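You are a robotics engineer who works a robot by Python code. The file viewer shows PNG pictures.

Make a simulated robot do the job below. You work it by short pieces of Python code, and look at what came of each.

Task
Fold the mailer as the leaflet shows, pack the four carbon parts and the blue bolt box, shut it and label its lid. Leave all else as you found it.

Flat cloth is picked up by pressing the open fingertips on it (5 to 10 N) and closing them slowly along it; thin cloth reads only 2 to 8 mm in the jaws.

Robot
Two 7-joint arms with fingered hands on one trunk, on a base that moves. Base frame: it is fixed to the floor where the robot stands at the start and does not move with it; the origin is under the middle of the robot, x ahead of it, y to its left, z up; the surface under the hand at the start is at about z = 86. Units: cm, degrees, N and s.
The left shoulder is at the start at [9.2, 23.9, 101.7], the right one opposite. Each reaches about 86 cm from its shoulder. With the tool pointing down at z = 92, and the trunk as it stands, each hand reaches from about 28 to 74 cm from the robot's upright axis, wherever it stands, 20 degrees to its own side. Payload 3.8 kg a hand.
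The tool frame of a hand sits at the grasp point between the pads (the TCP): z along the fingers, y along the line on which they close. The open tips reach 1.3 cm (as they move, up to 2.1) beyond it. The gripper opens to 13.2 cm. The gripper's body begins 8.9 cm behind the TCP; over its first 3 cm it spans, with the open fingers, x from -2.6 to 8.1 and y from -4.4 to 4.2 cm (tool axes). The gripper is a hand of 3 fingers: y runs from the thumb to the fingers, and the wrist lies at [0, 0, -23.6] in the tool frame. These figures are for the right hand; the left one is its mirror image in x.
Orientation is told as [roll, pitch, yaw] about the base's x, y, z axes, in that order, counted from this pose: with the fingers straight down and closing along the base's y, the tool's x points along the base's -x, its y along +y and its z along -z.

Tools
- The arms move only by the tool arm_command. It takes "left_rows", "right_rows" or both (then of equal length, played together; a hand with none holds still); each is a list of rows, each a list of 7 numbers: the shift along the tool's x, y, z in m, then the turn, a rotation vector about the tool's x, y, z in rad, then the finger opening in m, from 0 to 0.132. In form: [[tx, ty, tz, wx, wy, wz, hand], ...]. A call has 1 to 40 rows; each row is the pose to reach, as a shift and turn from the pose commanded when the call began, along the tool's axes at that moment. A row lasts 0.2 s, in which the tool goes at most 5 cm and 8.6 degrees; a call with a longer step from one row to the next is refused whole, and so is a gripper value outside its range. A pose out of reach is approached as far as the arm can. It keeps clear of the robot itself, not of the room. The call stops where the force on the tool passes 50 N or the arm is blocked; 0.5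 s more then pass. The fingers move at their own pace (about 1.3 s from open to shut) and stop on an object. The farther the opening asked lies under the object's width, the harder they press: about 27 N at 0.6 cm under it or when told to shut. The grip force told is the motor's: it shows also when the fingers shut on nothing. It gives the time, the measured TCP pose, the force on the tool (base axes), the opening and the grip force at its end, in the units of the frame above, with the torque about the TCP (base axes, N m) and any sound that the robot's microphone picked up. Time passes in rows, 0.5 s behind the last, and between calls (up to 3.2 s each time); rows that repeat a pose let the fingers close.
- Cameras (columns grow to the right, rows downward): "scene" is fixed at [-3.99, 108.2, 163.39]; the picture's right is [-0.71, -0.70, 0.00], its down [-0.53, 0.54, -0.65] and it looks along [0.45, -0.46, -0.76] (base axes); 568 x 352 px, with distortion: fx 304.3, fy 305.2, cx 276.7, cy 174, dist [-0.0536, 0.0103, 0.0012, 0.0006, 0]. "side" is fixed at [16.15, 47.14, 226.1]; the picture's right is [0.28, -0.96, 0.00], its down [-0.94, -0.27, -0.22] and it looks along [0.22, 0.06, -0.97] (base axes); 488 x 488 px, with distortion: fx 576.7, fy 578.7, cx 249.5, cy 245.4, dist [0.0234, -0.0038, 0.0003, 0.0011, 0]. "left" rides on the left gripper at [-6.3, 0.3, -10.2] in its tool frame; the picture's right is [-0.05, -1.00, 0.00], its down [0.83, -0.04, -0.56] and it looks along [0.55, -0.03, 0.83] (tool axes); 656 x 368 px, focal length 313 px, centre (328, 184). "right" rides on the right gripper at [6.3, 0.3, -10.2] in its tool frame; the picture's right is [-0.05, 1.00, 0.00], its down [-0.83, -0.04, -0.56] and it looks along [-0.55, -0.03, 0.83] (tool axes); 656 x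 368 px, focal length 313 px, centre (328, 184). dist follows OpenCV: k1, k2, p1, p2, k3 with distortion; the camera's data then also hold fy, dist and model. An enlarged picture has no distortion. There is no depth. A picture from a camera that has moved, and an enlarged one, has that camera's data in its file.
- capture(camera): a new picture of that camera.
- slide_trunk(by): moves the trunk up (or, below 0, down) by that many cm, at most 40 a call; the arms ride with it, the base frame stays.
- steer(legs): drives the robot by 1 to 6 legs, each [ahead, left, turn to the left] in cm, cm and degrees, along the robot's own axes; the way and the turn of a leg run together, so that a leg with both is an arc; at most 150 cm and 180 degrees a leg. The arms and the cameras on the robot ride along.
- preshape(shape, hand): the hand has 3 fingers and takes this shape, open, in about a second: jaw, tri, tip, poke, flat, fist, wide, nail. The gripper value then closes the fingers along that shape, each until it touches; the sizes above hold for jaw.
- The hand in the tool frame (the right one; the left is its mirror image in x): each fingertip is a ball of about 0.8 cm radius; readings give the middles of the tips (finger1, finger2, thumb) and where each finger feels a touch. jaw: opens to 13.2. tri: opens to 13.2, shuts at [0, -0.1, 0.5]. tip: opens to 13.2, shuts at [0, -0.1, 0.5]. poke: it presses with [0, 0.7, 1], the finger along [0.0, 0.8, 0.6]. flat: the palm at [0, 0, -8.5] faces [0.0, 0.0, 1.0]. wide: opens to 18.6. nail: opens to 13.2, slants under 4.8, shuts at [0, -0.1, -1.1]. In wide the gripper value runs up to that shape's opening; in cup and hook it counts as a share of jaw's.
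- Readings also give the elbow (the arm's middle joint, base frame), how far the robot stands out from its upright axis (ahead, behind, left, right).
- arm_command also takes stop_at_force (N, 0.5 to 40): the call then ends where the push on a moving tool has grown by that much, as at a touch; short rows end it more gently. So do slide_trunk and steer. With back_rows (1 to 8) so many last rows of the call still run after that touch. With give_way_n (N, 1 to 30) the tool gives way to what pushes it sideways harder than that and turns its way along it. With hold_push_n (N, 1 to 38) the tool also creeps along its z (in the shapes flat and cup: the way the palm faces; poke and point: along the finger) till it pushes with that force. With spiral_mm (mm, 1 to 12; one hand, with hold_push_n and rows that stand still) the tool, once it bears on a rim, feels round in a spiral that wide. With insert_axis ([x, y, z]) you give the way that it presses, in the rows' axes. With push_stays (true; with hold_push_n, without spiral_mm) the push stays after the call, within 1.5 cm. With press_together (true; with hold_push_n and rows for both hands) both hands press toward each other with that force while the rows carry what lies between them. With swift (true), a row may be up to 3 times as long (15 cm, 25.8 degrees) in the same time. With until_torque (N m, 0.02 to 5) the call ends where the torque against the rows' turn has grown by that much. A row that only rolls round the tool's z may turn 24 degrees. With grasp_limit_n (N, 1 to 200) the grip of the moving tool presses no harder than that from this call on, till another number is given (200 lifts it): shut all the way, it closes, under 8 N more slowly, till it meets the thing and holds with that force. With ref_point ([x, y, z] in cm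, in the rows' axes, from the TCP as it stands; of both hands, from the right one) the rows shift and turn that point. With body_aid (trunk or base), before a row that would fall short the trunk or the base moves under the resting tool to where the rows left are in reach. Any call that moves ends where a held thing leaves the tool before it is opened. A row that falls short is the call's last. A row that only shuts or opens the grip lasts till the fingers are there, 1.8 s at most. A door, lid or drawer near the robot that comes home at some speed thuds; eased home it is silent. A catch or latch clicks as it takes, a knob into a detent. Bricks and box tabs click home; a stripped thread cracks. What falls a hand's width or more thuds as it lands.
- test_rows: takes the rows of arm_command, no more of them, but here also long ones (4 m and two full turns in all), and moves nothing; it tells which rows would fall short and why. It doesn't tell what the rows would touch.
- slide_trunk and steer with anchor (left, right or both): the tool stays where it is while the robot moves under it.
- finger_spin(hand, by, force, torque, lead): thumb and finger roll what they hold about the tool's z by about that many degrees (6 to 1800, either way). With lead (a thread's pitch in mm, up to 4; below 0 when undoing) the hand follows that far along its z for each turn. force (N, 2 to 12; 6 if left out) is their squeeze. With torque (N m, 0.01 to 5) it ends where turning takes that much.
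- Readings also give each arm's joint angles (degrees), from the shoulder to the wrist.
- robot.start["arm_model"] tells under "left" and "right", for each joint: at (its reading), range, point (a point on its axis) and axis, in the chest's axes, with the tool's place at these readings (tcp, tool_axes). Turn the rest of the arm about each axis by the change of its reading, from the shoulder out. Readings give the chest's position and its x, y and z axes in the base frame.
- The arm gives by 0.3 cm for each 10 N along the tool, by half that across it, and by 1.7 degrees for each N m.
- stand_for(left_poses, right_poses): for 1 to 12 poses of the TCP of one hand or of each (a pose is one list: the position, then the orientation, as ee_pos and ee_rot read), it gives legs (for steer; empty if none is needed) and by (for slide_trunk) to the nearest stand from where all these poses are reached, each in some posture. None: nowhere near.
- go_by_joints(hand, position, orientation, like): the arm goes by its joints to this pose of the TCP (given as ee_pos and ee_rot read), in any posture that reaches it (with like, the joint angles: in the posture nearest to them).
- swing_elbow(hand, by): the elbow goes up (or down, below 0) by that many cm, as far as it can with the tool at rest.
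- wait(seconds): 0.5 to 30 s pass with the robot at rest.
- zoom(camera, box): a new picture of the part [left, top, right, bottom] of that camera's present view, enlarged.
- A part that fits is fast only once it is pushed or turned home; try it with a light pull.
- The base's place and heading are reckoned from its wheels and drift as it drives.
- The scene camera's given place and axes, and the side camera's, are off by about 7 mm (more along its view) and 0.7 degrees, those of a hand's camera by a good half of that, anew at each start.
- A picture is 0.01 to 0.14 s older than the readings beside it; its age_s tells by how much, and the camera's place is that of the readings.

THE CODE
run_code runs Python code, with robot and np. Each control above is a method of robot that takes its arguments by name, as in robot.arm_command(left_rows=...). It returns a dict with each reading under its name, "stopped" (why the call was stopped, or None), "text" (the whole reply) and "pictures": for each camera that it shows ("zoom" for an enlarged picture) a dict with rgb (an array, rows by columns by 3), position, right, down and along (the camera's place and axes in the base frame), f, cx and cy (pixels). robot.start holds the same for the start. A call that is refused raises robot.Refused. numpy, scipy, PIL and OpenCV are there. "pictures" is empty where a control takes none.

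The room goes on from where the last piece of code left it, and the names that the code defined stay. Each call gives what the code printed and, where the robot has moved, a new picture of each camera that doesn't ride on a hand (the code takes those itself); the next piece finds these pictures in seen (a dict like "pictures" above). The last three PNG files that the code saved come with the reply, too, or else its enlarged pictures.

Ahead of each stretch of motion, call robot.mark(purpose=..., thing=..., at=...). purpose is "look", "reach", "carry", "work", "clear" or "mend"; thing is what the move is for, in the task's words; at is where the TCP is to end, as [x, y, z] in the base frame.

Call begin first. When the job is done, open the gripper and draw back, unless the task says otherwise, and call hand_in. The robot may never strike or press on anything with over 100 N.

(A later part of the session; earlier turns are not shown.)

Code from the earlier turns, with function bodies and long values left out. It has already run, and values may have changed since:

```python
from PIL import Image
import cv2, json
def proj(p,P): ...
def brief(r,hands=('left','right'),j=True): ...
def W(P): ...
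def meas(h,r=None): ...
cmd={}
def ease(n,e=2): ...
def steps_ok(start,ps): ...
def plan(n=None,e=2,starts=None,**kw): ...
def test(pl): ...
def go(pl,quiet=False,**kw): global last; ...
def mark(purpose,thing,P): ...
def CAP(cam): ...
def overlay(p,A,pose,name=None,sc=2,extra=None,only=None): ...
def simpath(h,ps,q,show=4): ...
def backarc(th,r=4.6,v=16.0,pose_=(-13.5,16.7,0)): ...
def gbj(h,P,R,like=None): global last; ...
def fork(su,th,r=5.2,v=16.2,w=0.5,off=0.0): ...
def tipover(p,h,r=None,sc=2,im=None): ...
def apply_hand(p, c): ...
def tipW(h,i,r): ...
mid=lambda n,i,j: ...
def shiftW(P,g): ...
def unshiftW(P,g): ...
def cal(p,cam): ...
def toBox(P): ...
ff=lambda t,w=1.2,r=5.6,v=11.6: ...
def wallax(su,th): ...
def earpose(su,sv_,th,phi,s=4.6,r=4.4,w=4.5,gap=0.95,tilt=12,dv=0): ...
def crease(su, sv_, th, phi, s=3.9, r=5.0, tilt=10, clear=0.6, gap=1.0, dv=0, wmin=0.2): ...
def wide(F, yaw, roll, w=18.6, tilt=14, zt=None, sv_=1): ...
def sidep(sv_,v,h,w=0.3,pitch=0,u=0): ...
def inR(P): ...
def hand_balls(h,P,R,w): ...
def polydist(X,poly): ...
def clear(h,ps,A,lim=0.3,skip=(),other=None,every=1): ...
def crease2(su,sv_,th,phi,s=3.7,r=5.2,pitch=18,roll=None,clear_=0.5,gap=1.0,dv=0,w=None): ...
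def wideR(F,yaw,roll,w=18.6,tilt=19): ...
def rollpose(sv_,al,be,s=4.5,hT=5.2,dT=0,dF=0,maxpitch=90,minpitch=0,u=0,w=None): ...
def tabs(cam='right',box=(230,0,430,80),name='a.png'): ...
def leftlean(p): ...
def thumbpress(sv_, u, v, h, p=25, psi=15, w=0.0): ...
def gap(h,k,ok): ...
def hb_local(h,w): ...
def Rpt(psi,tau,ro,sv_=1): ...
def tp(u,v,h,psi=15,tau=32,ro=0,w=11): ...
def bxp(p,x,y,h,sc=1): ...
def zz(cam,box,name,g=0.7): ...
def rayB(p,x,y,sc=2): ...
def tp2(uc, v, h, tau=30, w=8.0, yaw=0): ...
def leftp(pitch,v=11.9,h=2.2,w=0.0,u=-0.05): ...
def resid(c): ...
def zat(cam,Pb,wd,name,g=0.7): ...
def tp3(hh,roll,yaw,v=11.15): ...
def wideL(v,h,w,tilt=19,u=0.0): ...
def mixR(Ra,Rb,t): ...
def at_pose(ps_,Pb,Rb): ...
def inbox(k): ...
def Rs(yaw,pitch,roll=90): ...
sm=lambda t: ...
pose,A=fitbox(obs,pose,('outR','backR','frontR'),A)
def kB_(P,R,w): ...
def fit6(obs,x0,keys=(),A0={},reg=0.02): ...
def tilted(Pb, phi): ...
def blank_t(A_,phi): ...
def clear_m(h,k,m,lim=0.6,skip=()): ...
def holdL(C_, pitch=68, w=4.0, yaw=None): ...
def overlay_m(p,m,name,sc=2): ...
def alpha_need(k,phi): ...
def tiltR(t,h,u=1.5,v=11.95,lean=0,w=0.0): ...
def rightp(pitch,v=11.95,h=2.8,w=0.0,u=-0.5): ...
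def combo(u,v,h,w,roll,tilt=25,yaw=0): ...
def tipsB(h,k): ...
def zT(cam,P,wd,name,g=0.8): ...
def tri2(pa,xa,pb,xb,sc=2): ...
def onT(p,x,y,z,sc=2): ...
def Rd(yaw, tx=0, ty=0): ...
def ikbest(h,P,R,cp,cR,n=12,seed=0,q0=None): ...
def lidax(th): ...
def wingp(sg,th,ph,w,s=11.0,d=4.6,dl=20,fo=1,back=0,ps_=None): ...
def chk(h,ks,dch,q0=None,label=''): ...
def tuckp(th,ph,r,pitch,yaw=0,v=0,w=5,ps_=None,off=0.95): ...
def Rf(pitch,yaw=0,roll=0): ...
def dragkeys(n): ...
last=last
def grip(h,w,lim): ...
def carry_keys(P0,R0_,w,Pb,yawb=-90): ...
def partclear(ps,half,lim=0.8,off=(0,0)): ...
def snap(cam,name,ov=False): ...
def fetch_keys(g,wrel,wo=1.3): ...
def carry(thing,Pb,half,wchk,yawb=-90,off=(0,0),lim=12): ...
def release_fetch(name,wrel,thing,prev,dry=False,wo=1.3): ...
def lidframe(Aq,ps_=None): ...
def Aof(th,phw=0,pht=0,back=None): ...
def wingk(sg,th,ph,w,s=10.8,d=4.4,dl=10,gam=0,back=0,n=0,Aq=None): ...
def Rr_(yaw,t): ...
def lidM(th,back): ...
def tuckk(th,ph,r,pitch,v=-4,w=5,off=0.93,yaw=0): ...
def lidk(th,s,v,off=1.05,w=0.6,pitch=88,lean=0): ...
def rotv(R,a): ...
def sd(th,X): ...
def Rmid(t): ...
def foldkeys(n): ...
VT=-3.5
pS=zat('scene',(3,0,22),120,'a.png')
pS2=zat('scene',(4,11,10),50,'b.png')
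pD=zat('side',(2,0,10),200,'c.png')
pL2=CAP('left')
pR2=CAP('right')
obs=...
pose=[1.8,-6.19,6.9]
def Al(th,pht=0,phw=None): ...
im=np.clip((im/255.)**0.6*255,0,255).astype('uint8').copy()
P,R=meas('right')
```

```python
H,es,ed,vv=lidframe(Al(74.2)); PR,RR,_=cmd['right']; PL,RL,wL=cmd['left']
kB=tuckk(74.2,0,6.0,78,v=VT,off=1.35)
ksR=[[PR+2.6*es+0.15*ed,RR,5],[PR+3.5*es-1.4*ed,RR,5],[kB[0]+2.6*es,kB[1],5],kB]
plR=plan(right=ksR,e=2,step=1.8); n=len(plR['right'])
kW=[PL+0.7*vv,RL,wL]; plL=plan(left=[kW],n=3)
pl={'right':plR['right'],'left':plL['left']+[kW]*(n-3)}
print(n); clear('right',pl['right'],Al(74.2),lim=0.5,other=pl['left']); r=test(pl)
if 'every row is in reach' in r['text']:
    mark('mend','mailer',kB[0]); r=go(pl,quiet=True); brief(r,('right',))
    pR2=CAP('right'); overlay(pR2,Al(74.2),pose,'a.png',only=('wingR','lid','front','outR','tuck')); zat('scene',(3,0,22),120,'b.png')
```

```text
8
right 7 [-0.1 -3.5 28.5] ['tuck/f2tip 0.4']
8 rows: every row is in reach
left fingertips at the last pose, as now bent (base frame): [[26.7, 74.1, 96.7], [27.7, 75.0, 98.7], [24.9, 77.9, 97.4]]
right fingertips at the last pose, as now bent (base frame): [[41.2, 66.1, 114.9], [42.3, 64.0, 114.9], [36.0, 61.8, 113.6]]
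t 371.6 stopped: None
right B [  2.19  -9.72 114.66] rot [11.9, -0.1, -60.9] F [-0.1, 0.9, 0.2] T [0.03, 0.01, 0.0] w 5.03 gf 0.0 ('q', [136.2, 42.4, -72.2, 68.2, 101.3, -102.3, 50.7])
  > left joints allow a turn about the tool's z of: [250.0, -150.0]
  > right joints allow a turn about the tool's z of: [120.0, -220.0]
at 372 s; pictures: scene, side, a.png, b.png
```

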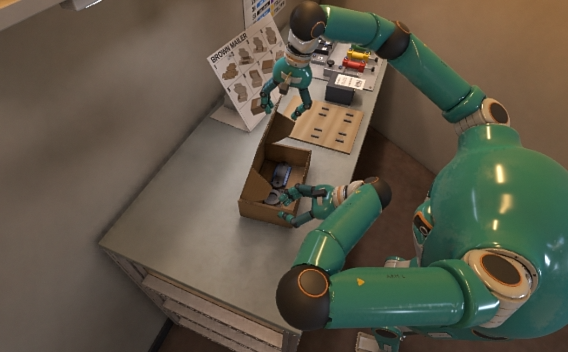

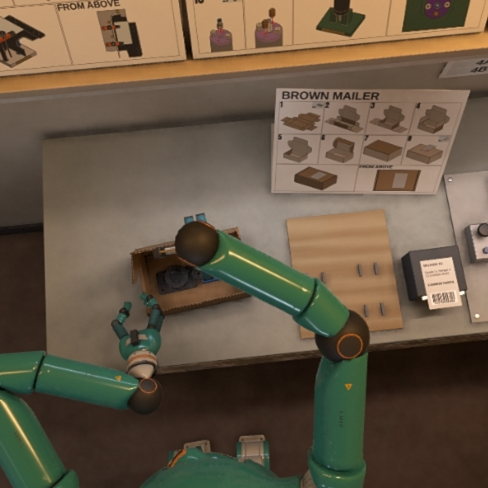

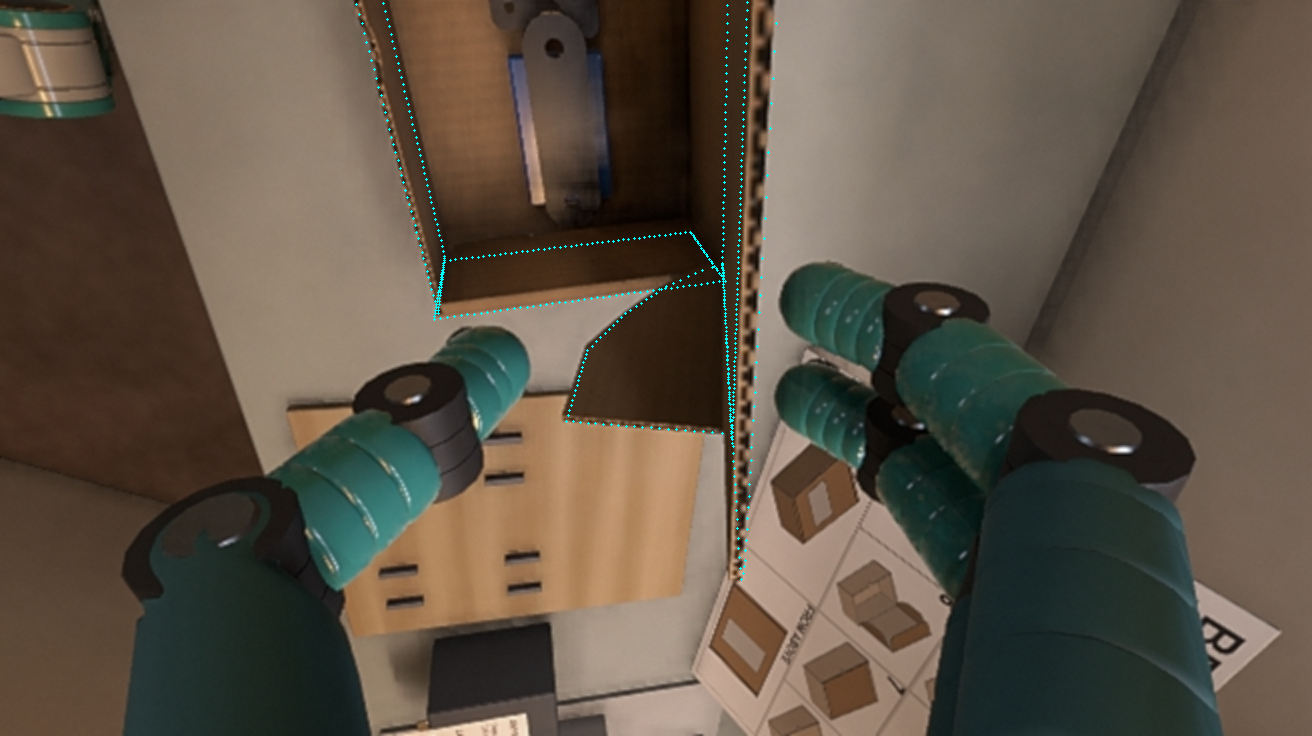

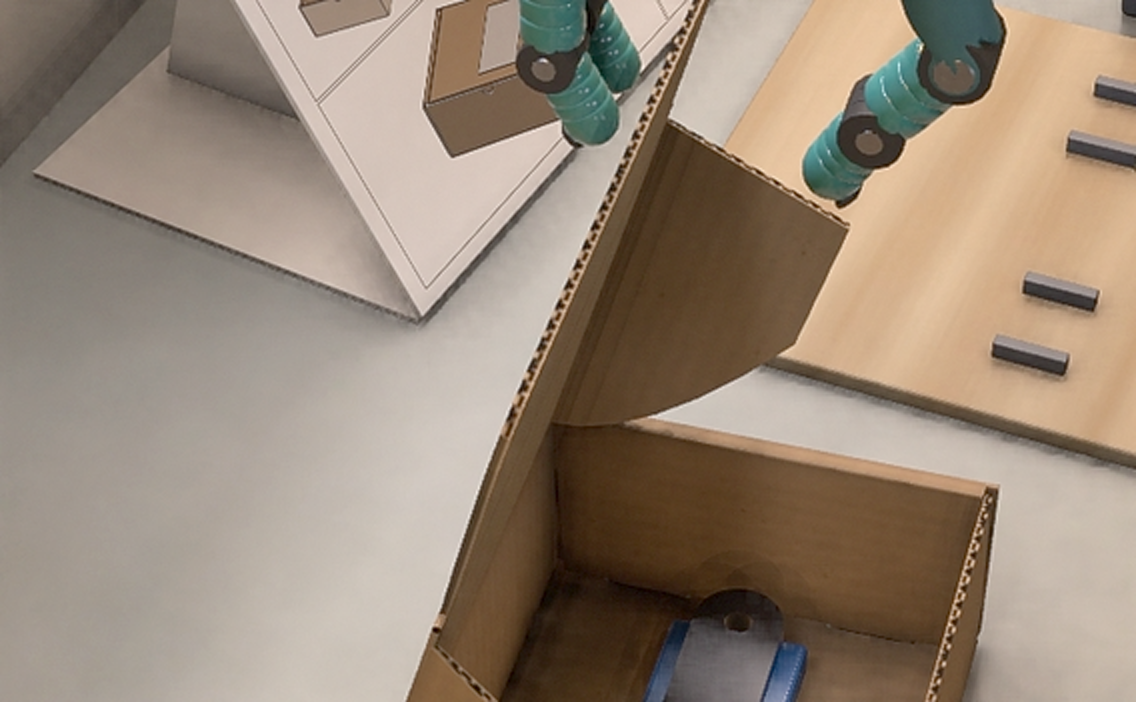

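```python
ks=[tuckk(72,0,5.9,78,v=VT,off=0.8),tuckk(66,0,5.8,78,v=VT,off=0.8),tuckk(60.5,0,5.7,78,v=VT,off=0.8)]
pl=plan(right=ks,e=2,step=1.1); print(len(pl['right']))
mark('work','mailer',ks[-1][0]); r=go(pl,quiet=True); brief(r,('right',))
Aq=Al(61)
pR2=CAP('right'); overlay(pR2,Aq,pose,'a.png',only=('wingR','lid','front','outR','tuck')); pS=zat('scene',(0,6,14),110,'b.png'); pL2=zz('left',[220,130,400,230],'c.png',0.55)
```

```text
8
t 373.7 stopped: None
right B [ -3.05 -10.26 112.63] rot [12.1, 0.1, -60.8] F [1.0, 0.9, 2.7] T [0.05, -0.09, -0.04] w 5.02 gf 0.1 ('q', [133.5, 49.2, -70.6, 86.7, 103.5, -100.1, 62.0])
  > right_touch: [[1.19, 2.78, 0.78], [-1.12, 2.74, 0.77], -]
  > right joints allow a turn about the tool's z of: [110.0, -230.0]
at 374 s; pictures: scene, side, a.png, b.png, c.png
```

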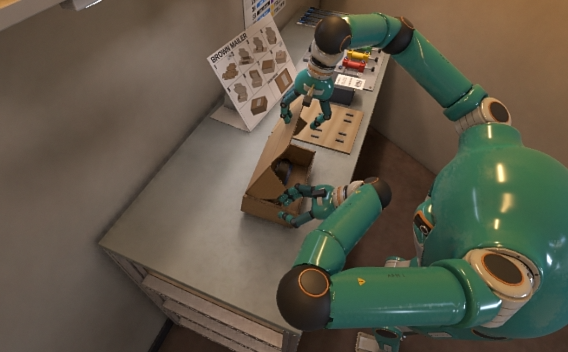

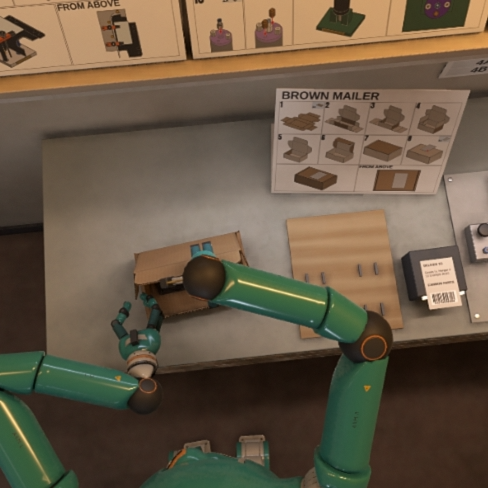

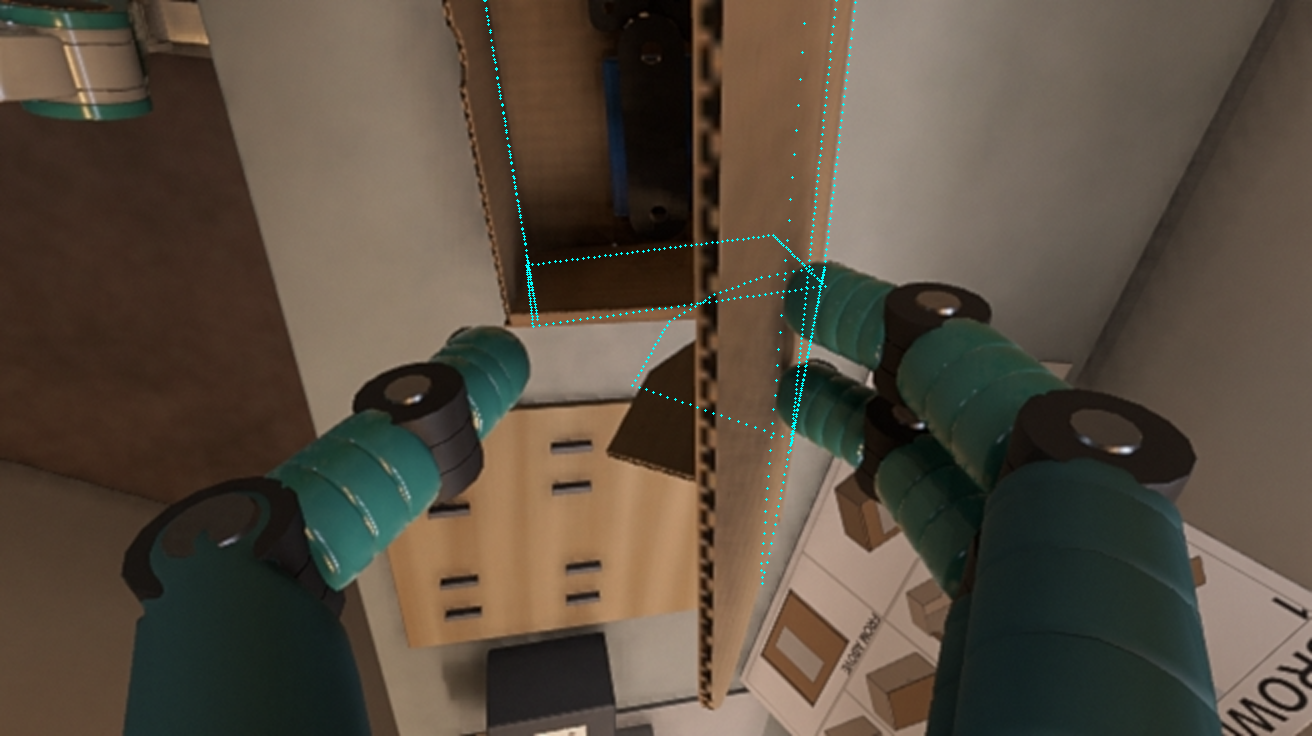

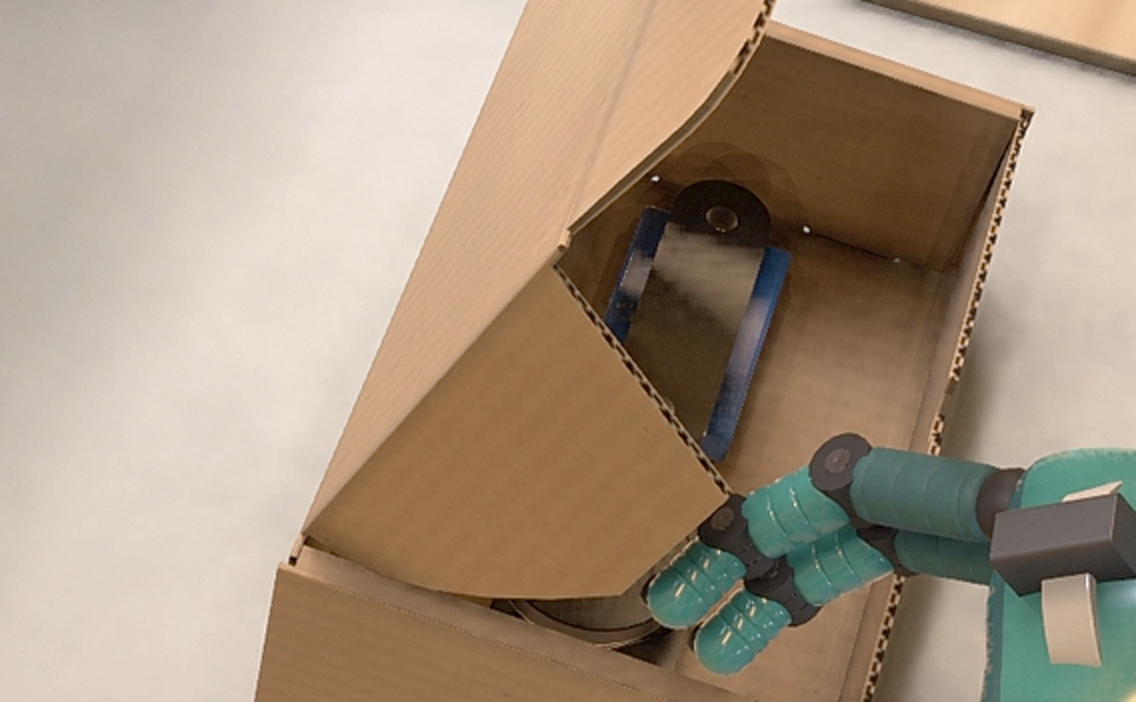

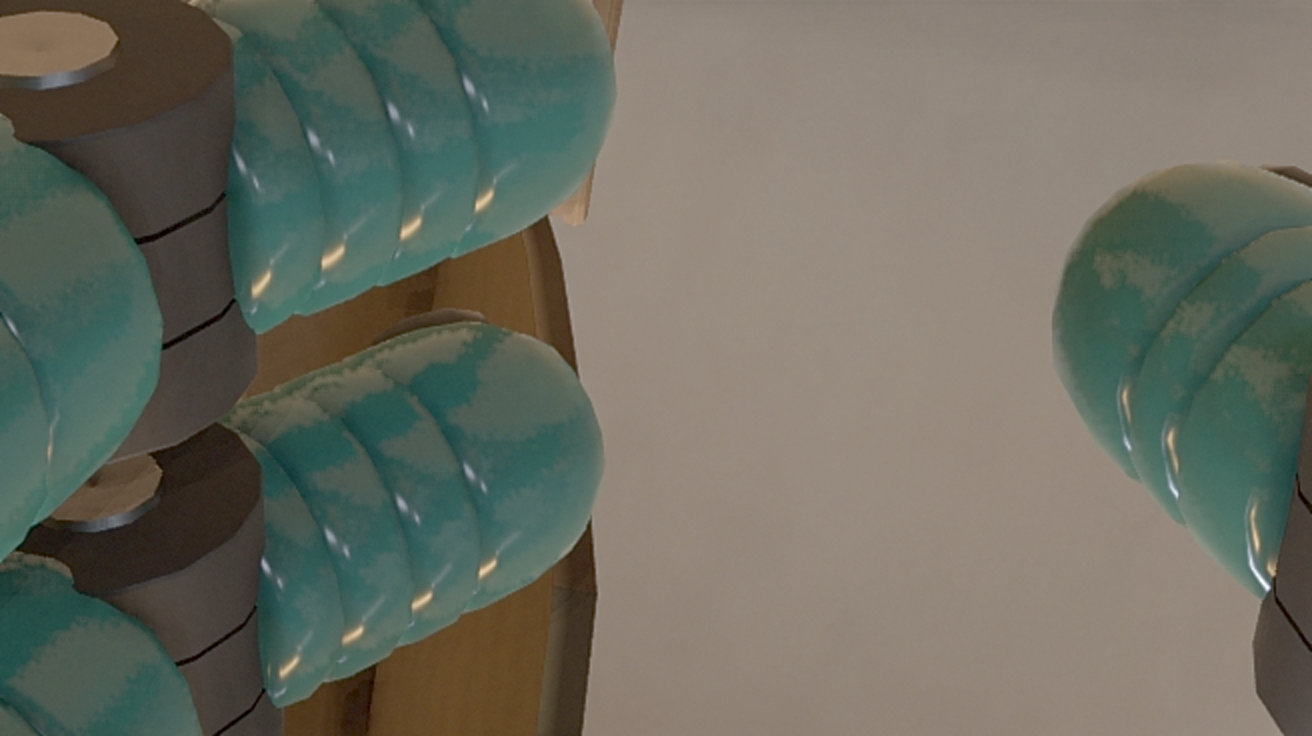

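```python
ks=[tuckk(66,0,5.8,78,v=VT,off=0.8),tuckk(72.5,0,5.9,78,v=VT,off=0.8)]
pl=plan(right=ks,e=2,step=1.1); print(len(pl['right']))
mark('mend','mailer',ks[-1][0]); r=go(pl,quiet=True); brief(r,('right',))
Aq=Al(73)
pR2=CAP('right'); overlay(pR2,Aq,pose,'a.png',only=('wingR','lid','front','outR','tuck')); pS=zat('scene',(0,6,12),100,'b.png'); pL2=CAP('left'); im=overlay(pL2,Aq,pose,only=('wingL','lid','front','outL','inL')); Image.fromarray(np.clip((im/255.)**0.6*255,0,255).astype('uint8')).save('c.png'); pD=zat('side',(2,0,10),200,'d.png')
```

```text
7
t 375.5 stopped: None
right B [  1.05  -9.9  114.24] rot [11.9, 0.0, -60.9] F [0.1, 0.1, -0.3] T [-0.02, 0.03, -0.01] w 5.02 gf 0.1 ('q', [134.6, 44.0, -71.2, 72.6, 101.3, -102.0, 53.3])
  > right joints allow a turn about the tool's z of: [120.0, -220.0]
at 375 s; pictures: scene, side, b.png, c.png, d.png
```

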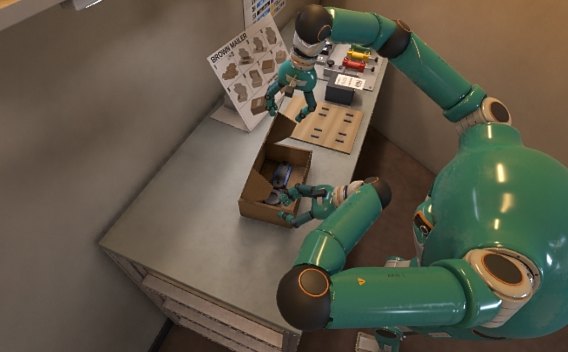

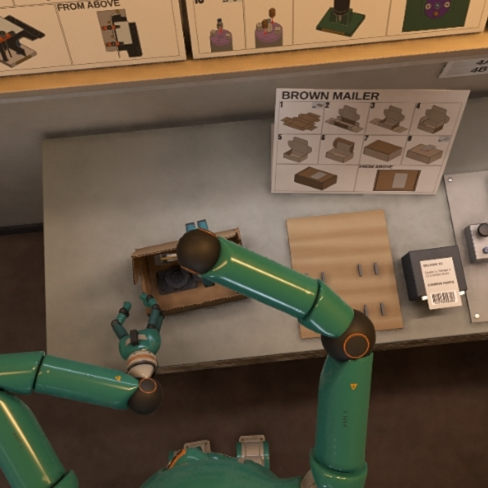

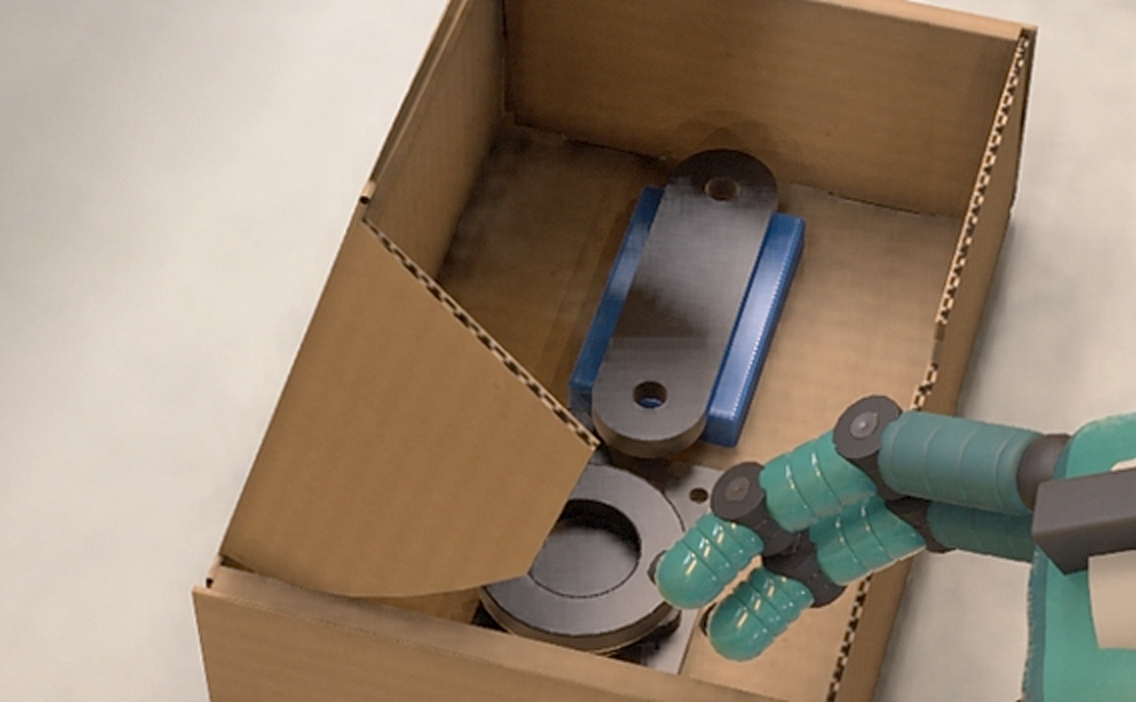

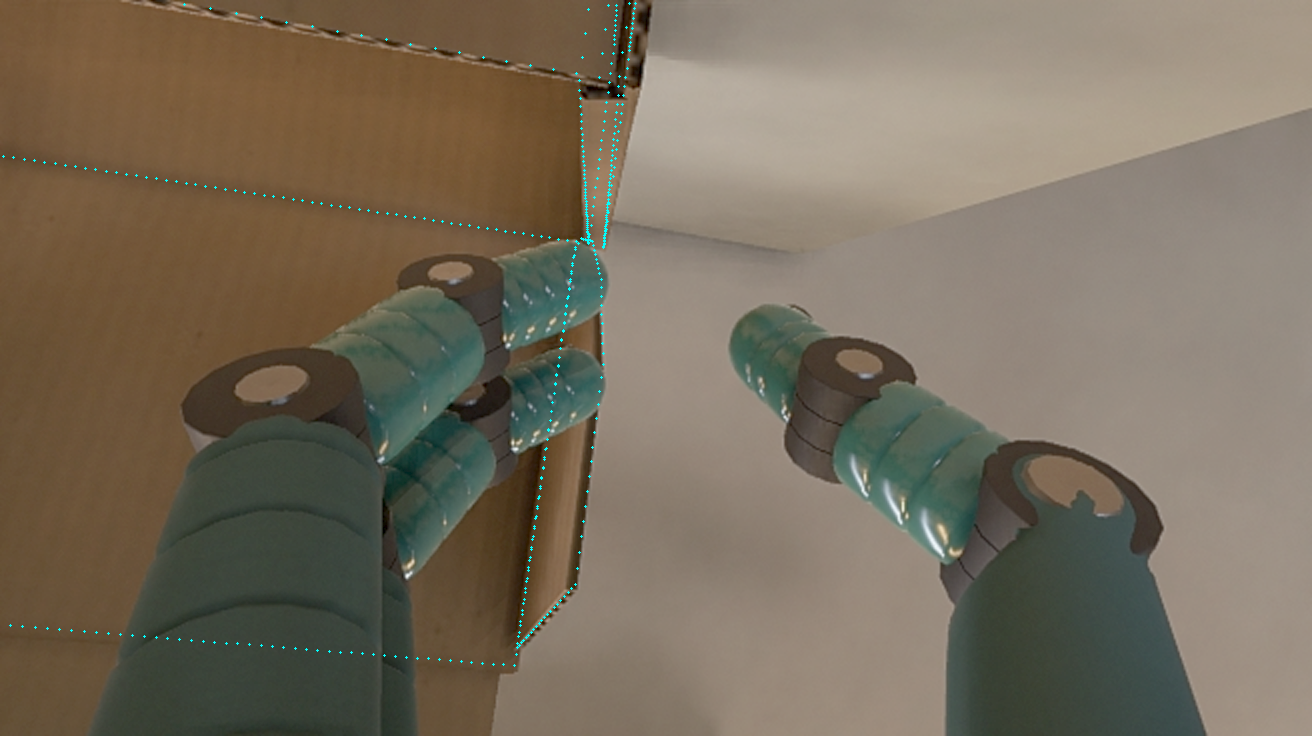

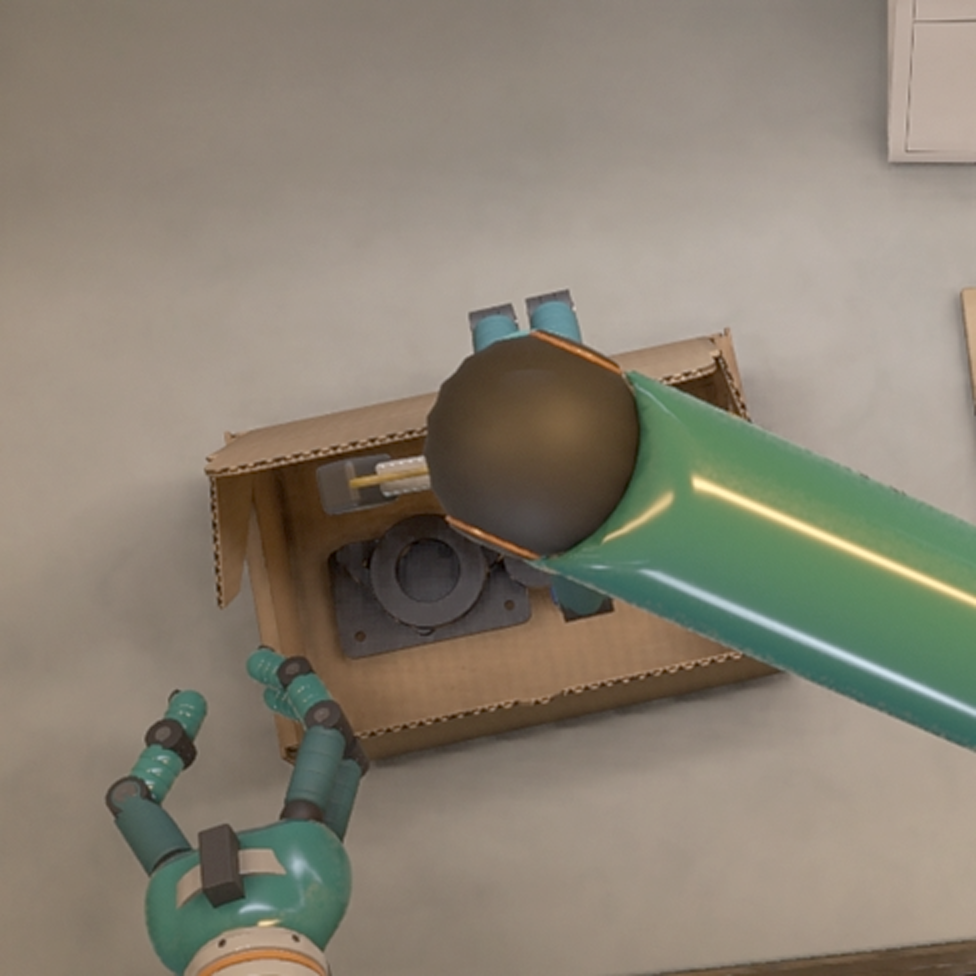

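```python
def wk(th,ph,w,pho=None,**kw):
    kw=dict(dict(s=8.3,d=4.7,dl=40),**kw)
    a=wingk(1,th,ph,w,Aq=Al(th),**kw)
    if pho is not None: a[1]=wingk(1,th,pho,w,Aq=Al(th),**kw)[1]
    return a
kA=wk(72.8,79,3.4,pho=90); kP=wk(72.8,92,0)
plA=plan(left=[[cmd['left'][0]*0.5+kA[0]*0.5+0.25*vv,kA[1],3.4],kA],e=2,step=1.8); 
clear('left',plA['left'],Al(72.8),lim=0.7,other=cmd['right'])
q=simpath('left',plA['left'],np.array(last['left_joint angles']),2)
ts=ease(9,2); ths=72.8+(55-72.8)*ts
plB={'left':[wk(t,92,0) for t in ths],'right':[tuckk(t,0,5.9,78,v=VT,off=0.85) for t in ths]}
clear('left',plB['left'],[Al(t,0,92) for t in ths],lim=0.9,skip=('wingL',),other=plB['right']); simpath('left',plB['left'],q,2)
def foldkeys(n,th=55,ph1=88,p1=38):
    out=[];As=[]
    for t in ease(n,2):
        ph=ph1*t; pit=float(np.interp(ph,[0,25,ph1],[78,70,p1])); r_=float(np.interp(ph,[0,ph1],[5.9,5.3]))
        out.append(tuckk(th,ph,r_,pit,v=VT,off=0.82)); As.append(Al(th,ph,92))
    return out,As
fk_,As=foldkeys(13)
clear('right',fk_,As,lim=0.7,other=plB['left'][-1],skip=('tuck',)); clear('left',[plB['left'][-1]]*13,As,lim=0.9,skip=('wingL',)); print([gap('right',k,plB['left'][-1]) for k in fk_[-3:]])
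r=test({'left':plA['left']+[kP]+plB['left']+[plB['left'][-1]]*13,'right':[cmd['right']]*(len(plA['left'])+1)+plB['right']+fk_})
```

```text
0 [-4.7  7.  98. ] [ 127.   59. -100.  141.   42.  -96.   38.] 0.0 elbow [-20.  31. 123.]
2 [-2.1  6.7 99.3] [126.  60. -96. 136.  43. -92.  26.] 0.0 elbow [-20.  32. 122.]
4 [  0.4   6.  100.5] [124.  60. -93. 131.  44. -90.  21.] 0.0 elbow [-20.  32. 122.]
5 [  0.9   5.8 100.8] [124.  60. -92. 130.  44. -90.  20.] 0.0 elbow [-20.  32. 122.]
0 [  0.9   4.7 100.6] [126.  56. -95. 128.  45. -91.  24.] 0.0 elbow [-19.  30. 122.]
2 [  0.4   4.7 100.1] [127.  54. -98. 130.  39. -94.  29.] 0.0 elbow [-19.  29. 122.]
4 [-0.1  4.6 99.4] [ 127.   51. -103.  132.   33.  -98.   35.] 0.0 elbow [-18.  28. 122.]
6 [-0.5  4.5 98.6] [ 127.   48. -108.  133.   27. -103.   40.] 0.0 elbow [-17.  26. 121.]
8 [-0.7  4.5 98.2] [ 126.   46. -111.  133.   24. -105.   43.] 0.0 elbow [-17.  25. 121.]
left 11 [-1.2 10.9 12. ] ['tuck/f2pip+ 0.8']
left 12 [-1.2 10.9 12. ] ['tuck/f2pip+ 0.5']
[(np.float64(5.02), 'cam', 'wrist'), (np.float64(4.47), 'cam', 'wrist'), (np.float64(4.23), 'cam', 'cuff')]
29 rows: every row is in reach
left fingertips at the last pose, as now bent (base frame): [[32.0, 73.7, 97.0], [32.5, 74.0, 99.3], [30.1, 77.3, 98.1]]
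right fingertips at the last pose, as now bent (base frame): [[33.1, 61.6, 104.3], [34.3, 59.5, 104.4], [30.0, 58.5, 99.1]]
at 375 s; pictures: scene, side
```

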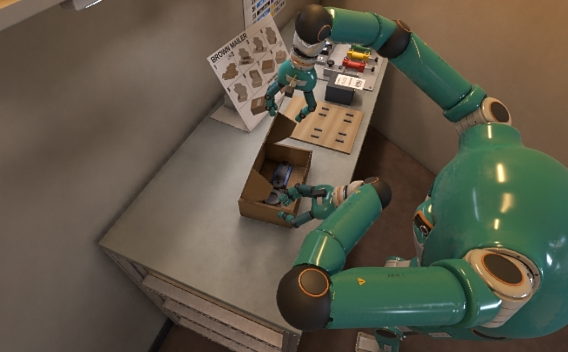

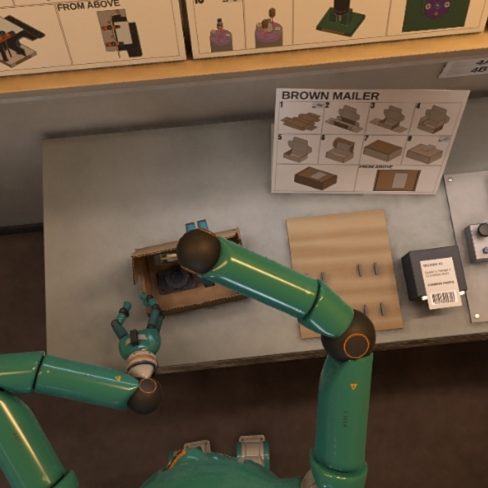

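```python
kA=wk(72.8,78,3.4,pho=81)
plA=plan(left=[[cmd['left'][0]*0.5+kA[0]*0.5+0.3*vv,mixR(cmd['left'][1],kA[1],0.7),3.4],kA],e=2,step=1.8)
clear('left',plA['left'],Al(72.8),lim=0.6,other=cmd['right'])
plA['left'].append([kA[0],kA[1],0])
mark('mend','mailer',kA[0]); r=go(plA,quiet=True,grasp_limit_n=15); brief(r,('left',)); print(r['left_fingertips'])
pL2=CAP('left'); im=overlay(pL2,Aq,pose,only=('wingL','lid','front','outL','inL')); Image.fromarray(np.clip((im/255.)**0.6*255,0,255).astype('uint8')).save('a.png'); pS=zat('scene',(0,6,12),100,'b.png')
```

```text
t 379.1 stopped: None
left B [  0.89   5.94 100.74] rot [-4.8, 56.7, -163.8] F [0.0, 0.5, -0.5] T [0.03, 0.0, -0.01] w 0.09 gf 15.0 ('q', [116.7, 64.5, -84.3, 132.4, 40.8, -85.8, 7.7])
  > left_touch: [[-1.08, 0.04, 0.47], [1.19, 0.12, 0.53], [-0.05, -0.22, 0.22]]
  > left joints allow a turn about the tool's z of: [220.0, -270.0]
[[-1.19, 0.61, 0.39], [1.17, 0.63, 0.4], [0.01, -0.85, 0.29]]
at 379 s; pictures: scene, side, a.png, b.png
```

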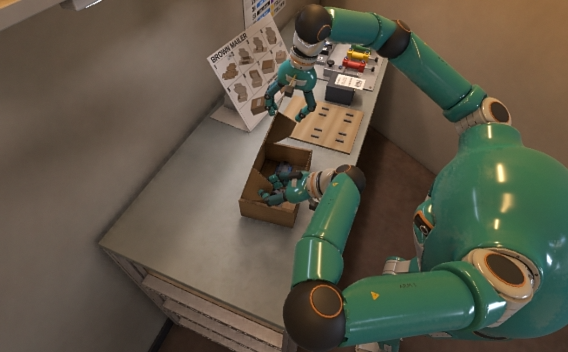

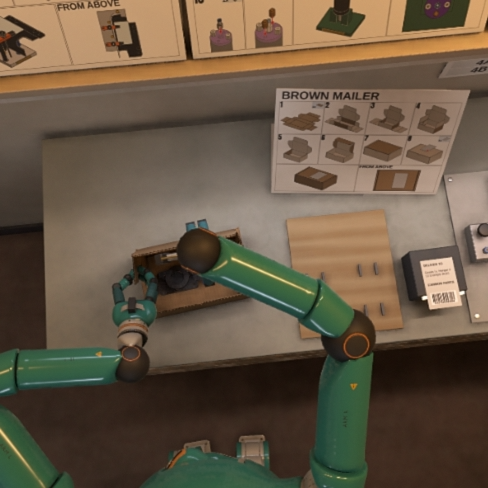

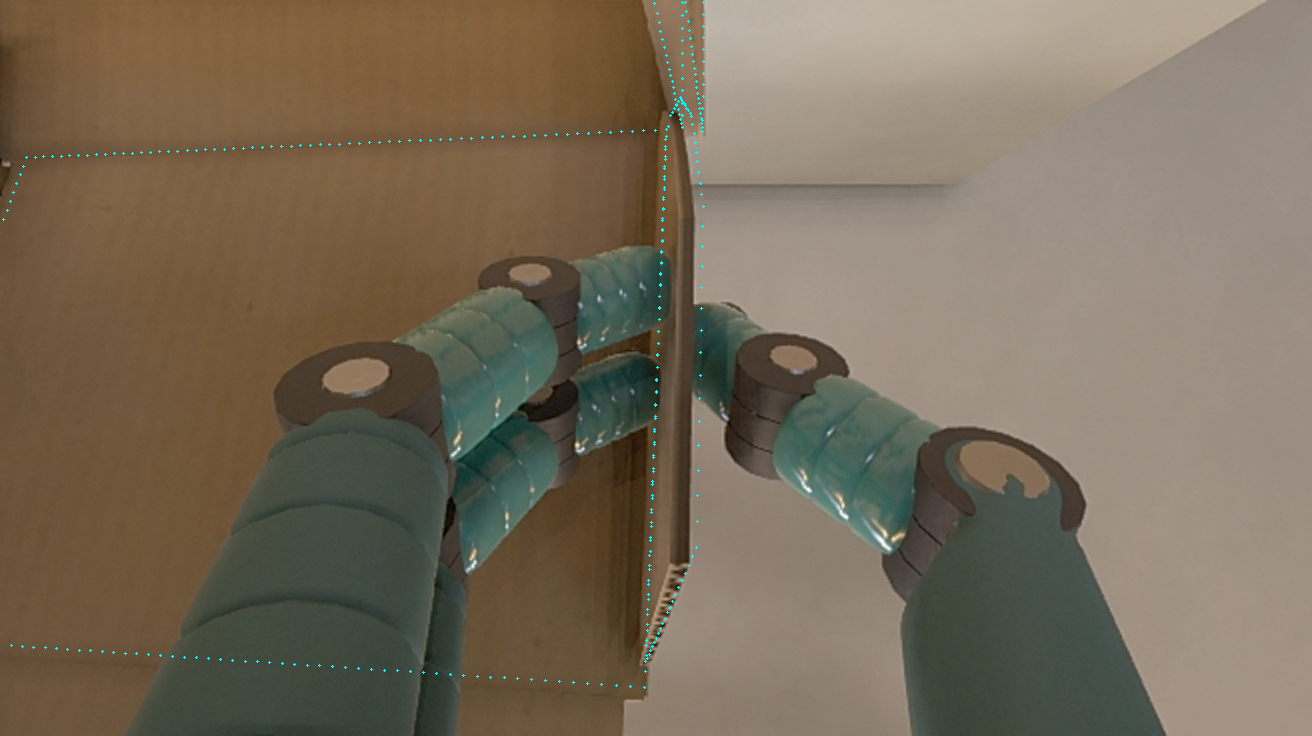

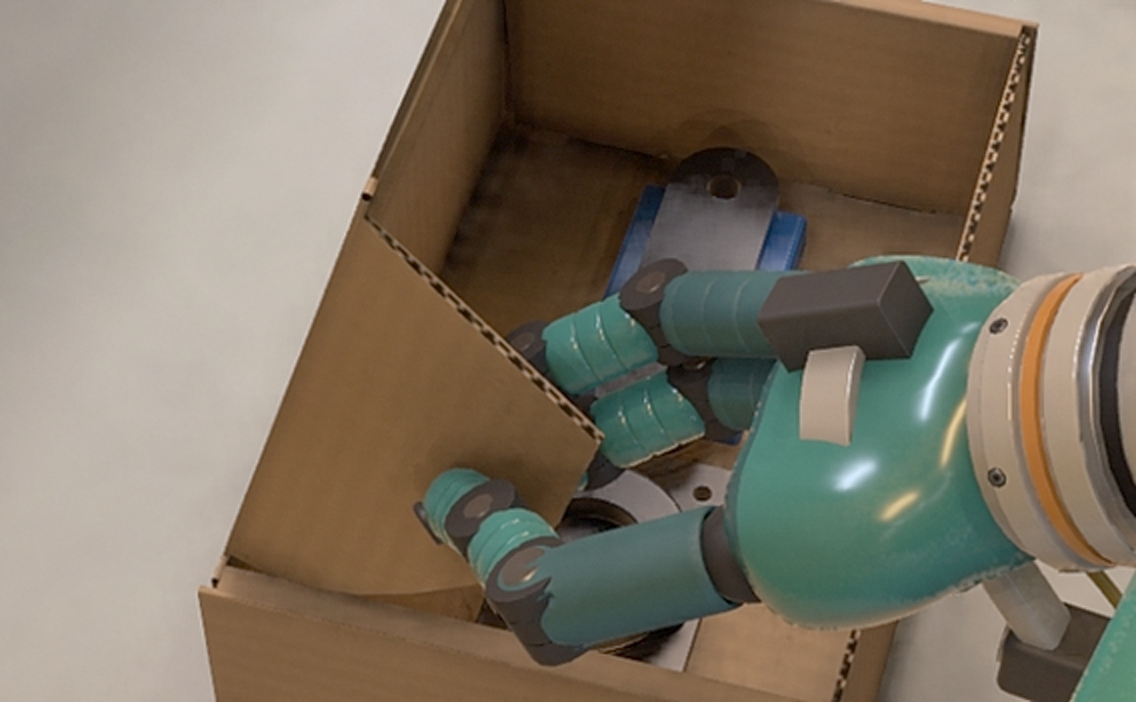

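```python
turn=[wk(72.8,78+14*t,0,pho=81+12*t) for t in (0.3,0.7,1.0)]
pl={'left':turn+[wk(t,92,0,pho=93) for t in ths],'right':[list(cmd['right'])]*3+plB['right']}
print([steps_ok(cmd[h],pl[h]) for h in pl])
mark('work','mailer',pl['left'][-1][0]); r=go(pl,grasp_limit_n=15,stop_at_force=14)
Aq=Al(55,0,92)
pR2=CAP('right'); overlay(pR2,Aq,pose,'a.png',only=('wingR','lid','front','outR','tuck')); pS=zat('scene',(0,3,12),120,'b.png'); pD=zat('side',(2,0,10),200,'c.png')
```

```text
[True, True]
  resync left off by [ 0.54 -0.08  1.66] 5.7
  resync right off by [2.24 0.28 1.19] 0.2
t 382.3 stopped: stopped in row 10 (left hand): the force on the tool changed by as much as was asked; the commanded pose now lies on the row's line, as far along as the tool got
left B [-0.16  4.44 99.87] rot [5.2, 69.2, -143.8] F [-1.5, -0.4, 2.1] T [0.03, 0.06, -0.03] w 0.02 gf 15.5 ('q', [116.5, 52.2, -90.8, 133.2, 26.9, -105.6, 26.7])
right B [ -2.52 -10.23 112.89] rot [12.0, 0.1, -61.0] F [1.7, -0.3, 2.3] T [0.03, -0.04, -0.04] w 5.07 gf 0.0 ('q', [135.3, 49.0, -71.6, 84.9, 104.3, -100.3, 61.0])
  > left_touch: [[-1.15, 0.01, 0.42], [1.12, 0.16, 0.64], [-0.11, -0.27, 0.32]]
  > right_touch: [[1.14, 2.71, 0.67], [-1.03, 2.56, 0.79], -]
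  > left joints allow a turn about the tool's z of: [250.0, -250.0]
  > right joints allow a turn about the tool's z of: [110.0, -230.0]
  > stopped in row 10 (left hand): the force on the tool changed by as much as was asked; the commanded pose now lies on the row's line, as far along as the tool got
at 382 s; pictures: scene, side, a.png, b.png, c.png
```

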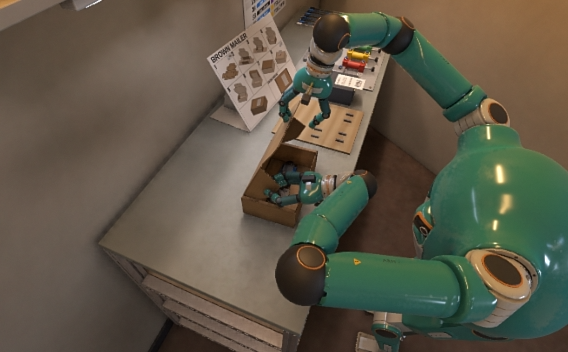

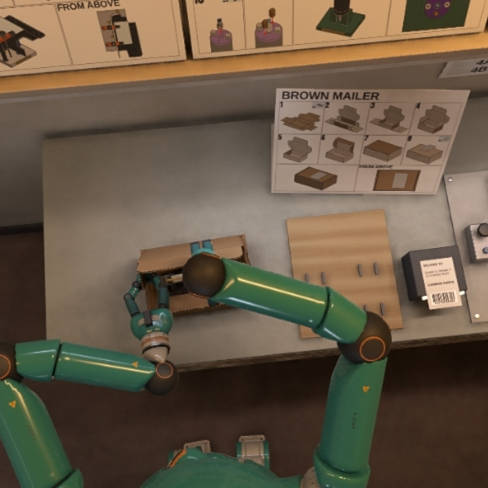

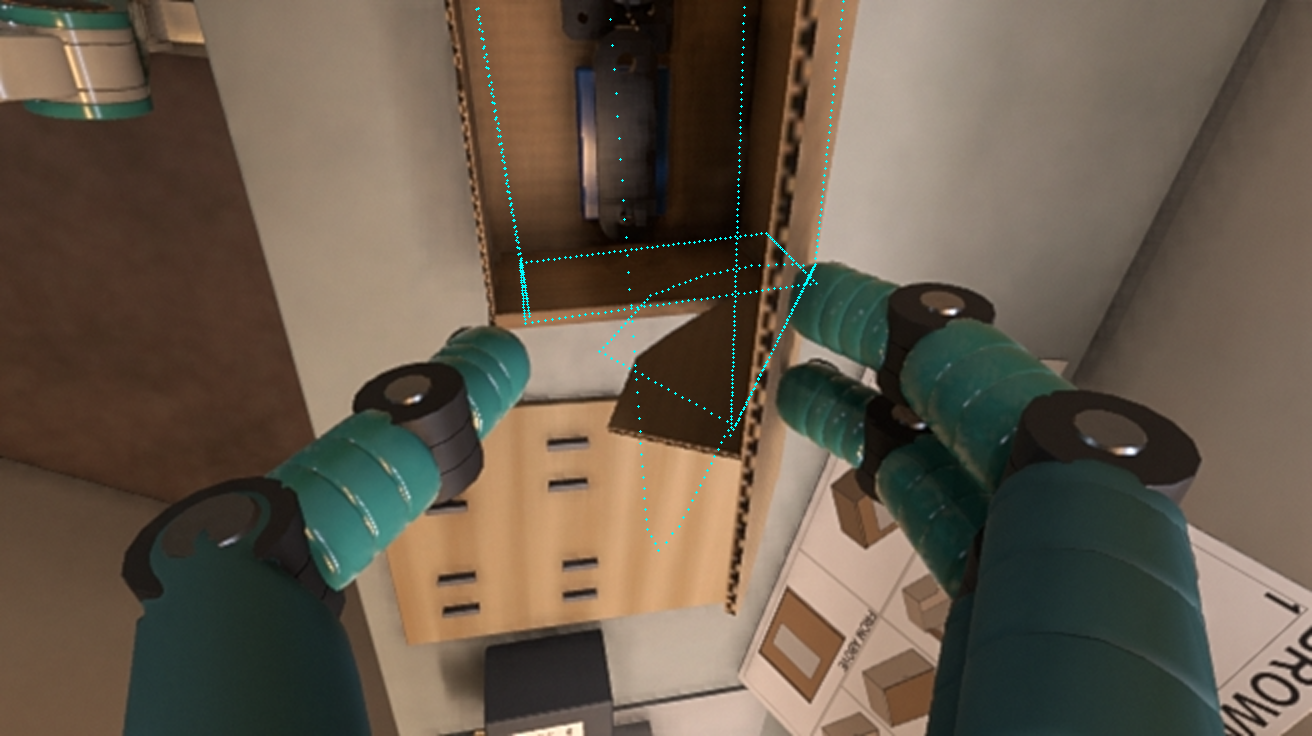

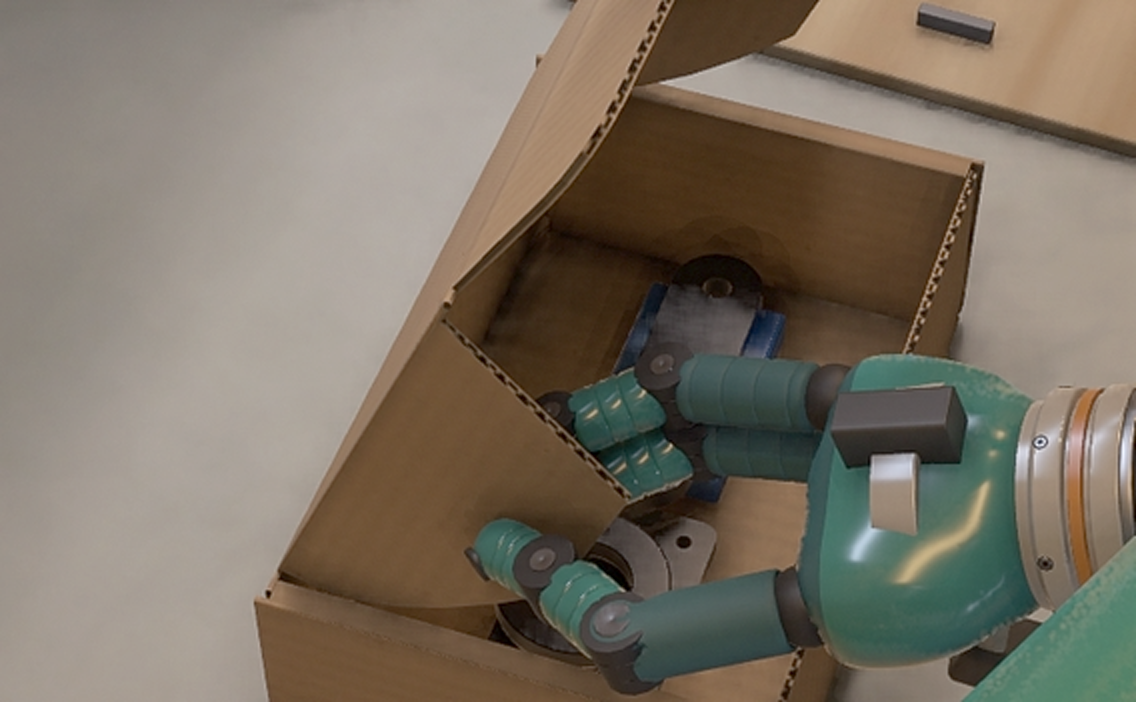

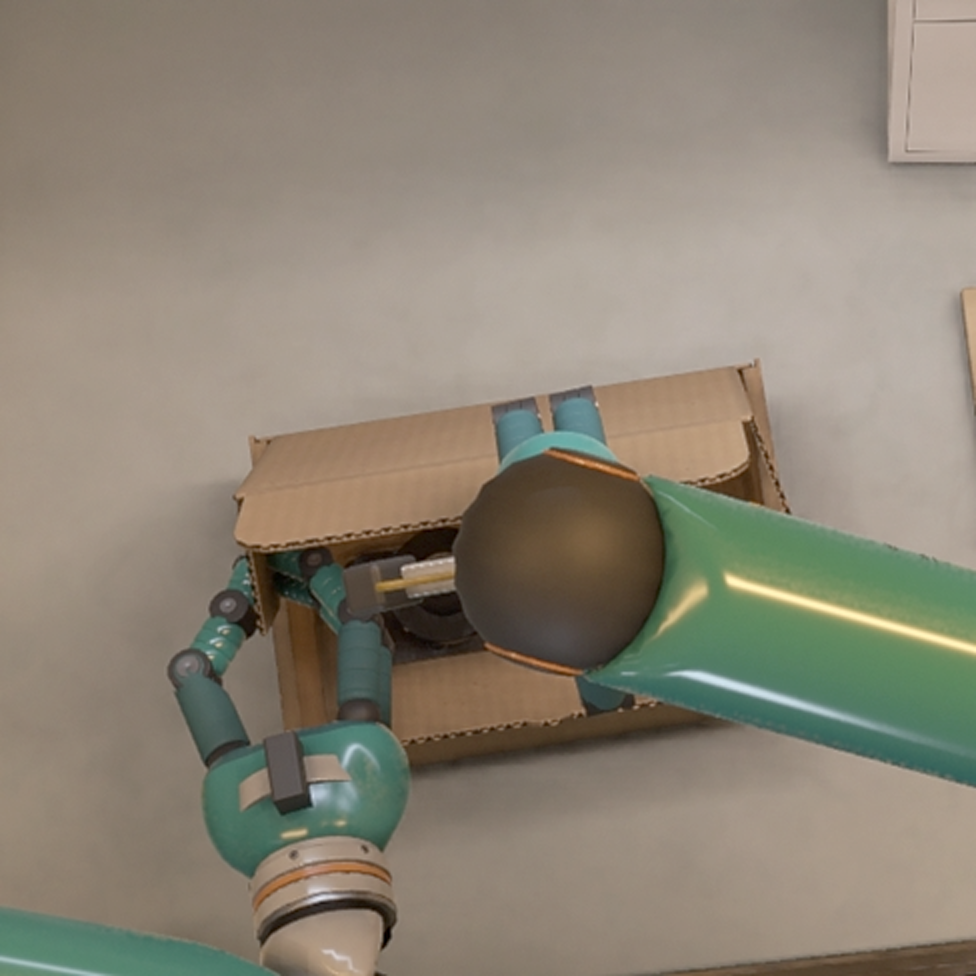

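```python
pL2=CAP('left'); pS=zat('scene',(0,3,12),120,'b.png'); pD=zat('side',(2,0,10),200,'c.png'); pR2=CAP('right')
obs=[(pD,'lid',1,235,497,2),(pD,'lid',2,752,417,2),(pD,'outL',1,250,437,2),(pD,'outR',1,759,360,2),(pD,'lid',0,272,436,2),(pD,'lid',3,735,367,2),(pD,'wingL',5,262,632,2),
(pS,'lid',1,447,302,2),(pS,'wingL',5,628,500,2),(pS,'lid',0,281,576,2),(pS,'front',2,978,163,2),(pS,'wingR',4,795,35,2),(pS,'outL',1,256,599,2),
(pR2,'wingR',5,611,429,2),(pR2,'wingR',4,636,358,2),(pR2,'front',2,494,324,2),(pR2,'tuck',5,732,610,2)]
x=fit6(obs,[1,-7,4],('back','lid','wingL','wingR','front','tuck'),dict(Al(70,10),wingL=92),reg=0.01)
Image.fromarray(np.clip((cv2.resize(pL2['rgb'],None,fx=2,fy=2,interpolation=cv2.INTER_CUBIC)/255.)**0.6*255,0,255).astype('uint8')).save('a.png')
zat('scene',(5,-11,10),45,'c.png');
```

```text
pose [ 0.55 -7.07  3.18] about u 0.47 about v 1.64 dz -0.02 {'back': 90.7, 'lid': 23.3, 'wingL': 86.5, 'wingR': 77.1, 'front': 90.9, 'tuck': 8.1} res cm [0.04 0.05 0.07 0.21 0.16 0.1  0.12 0.03 0.07 0.13 0.22 0.17 0.06 0.16
 0.12 0.21 0.06]
at 382 s; pictures: b.png, a.png, c.png
```

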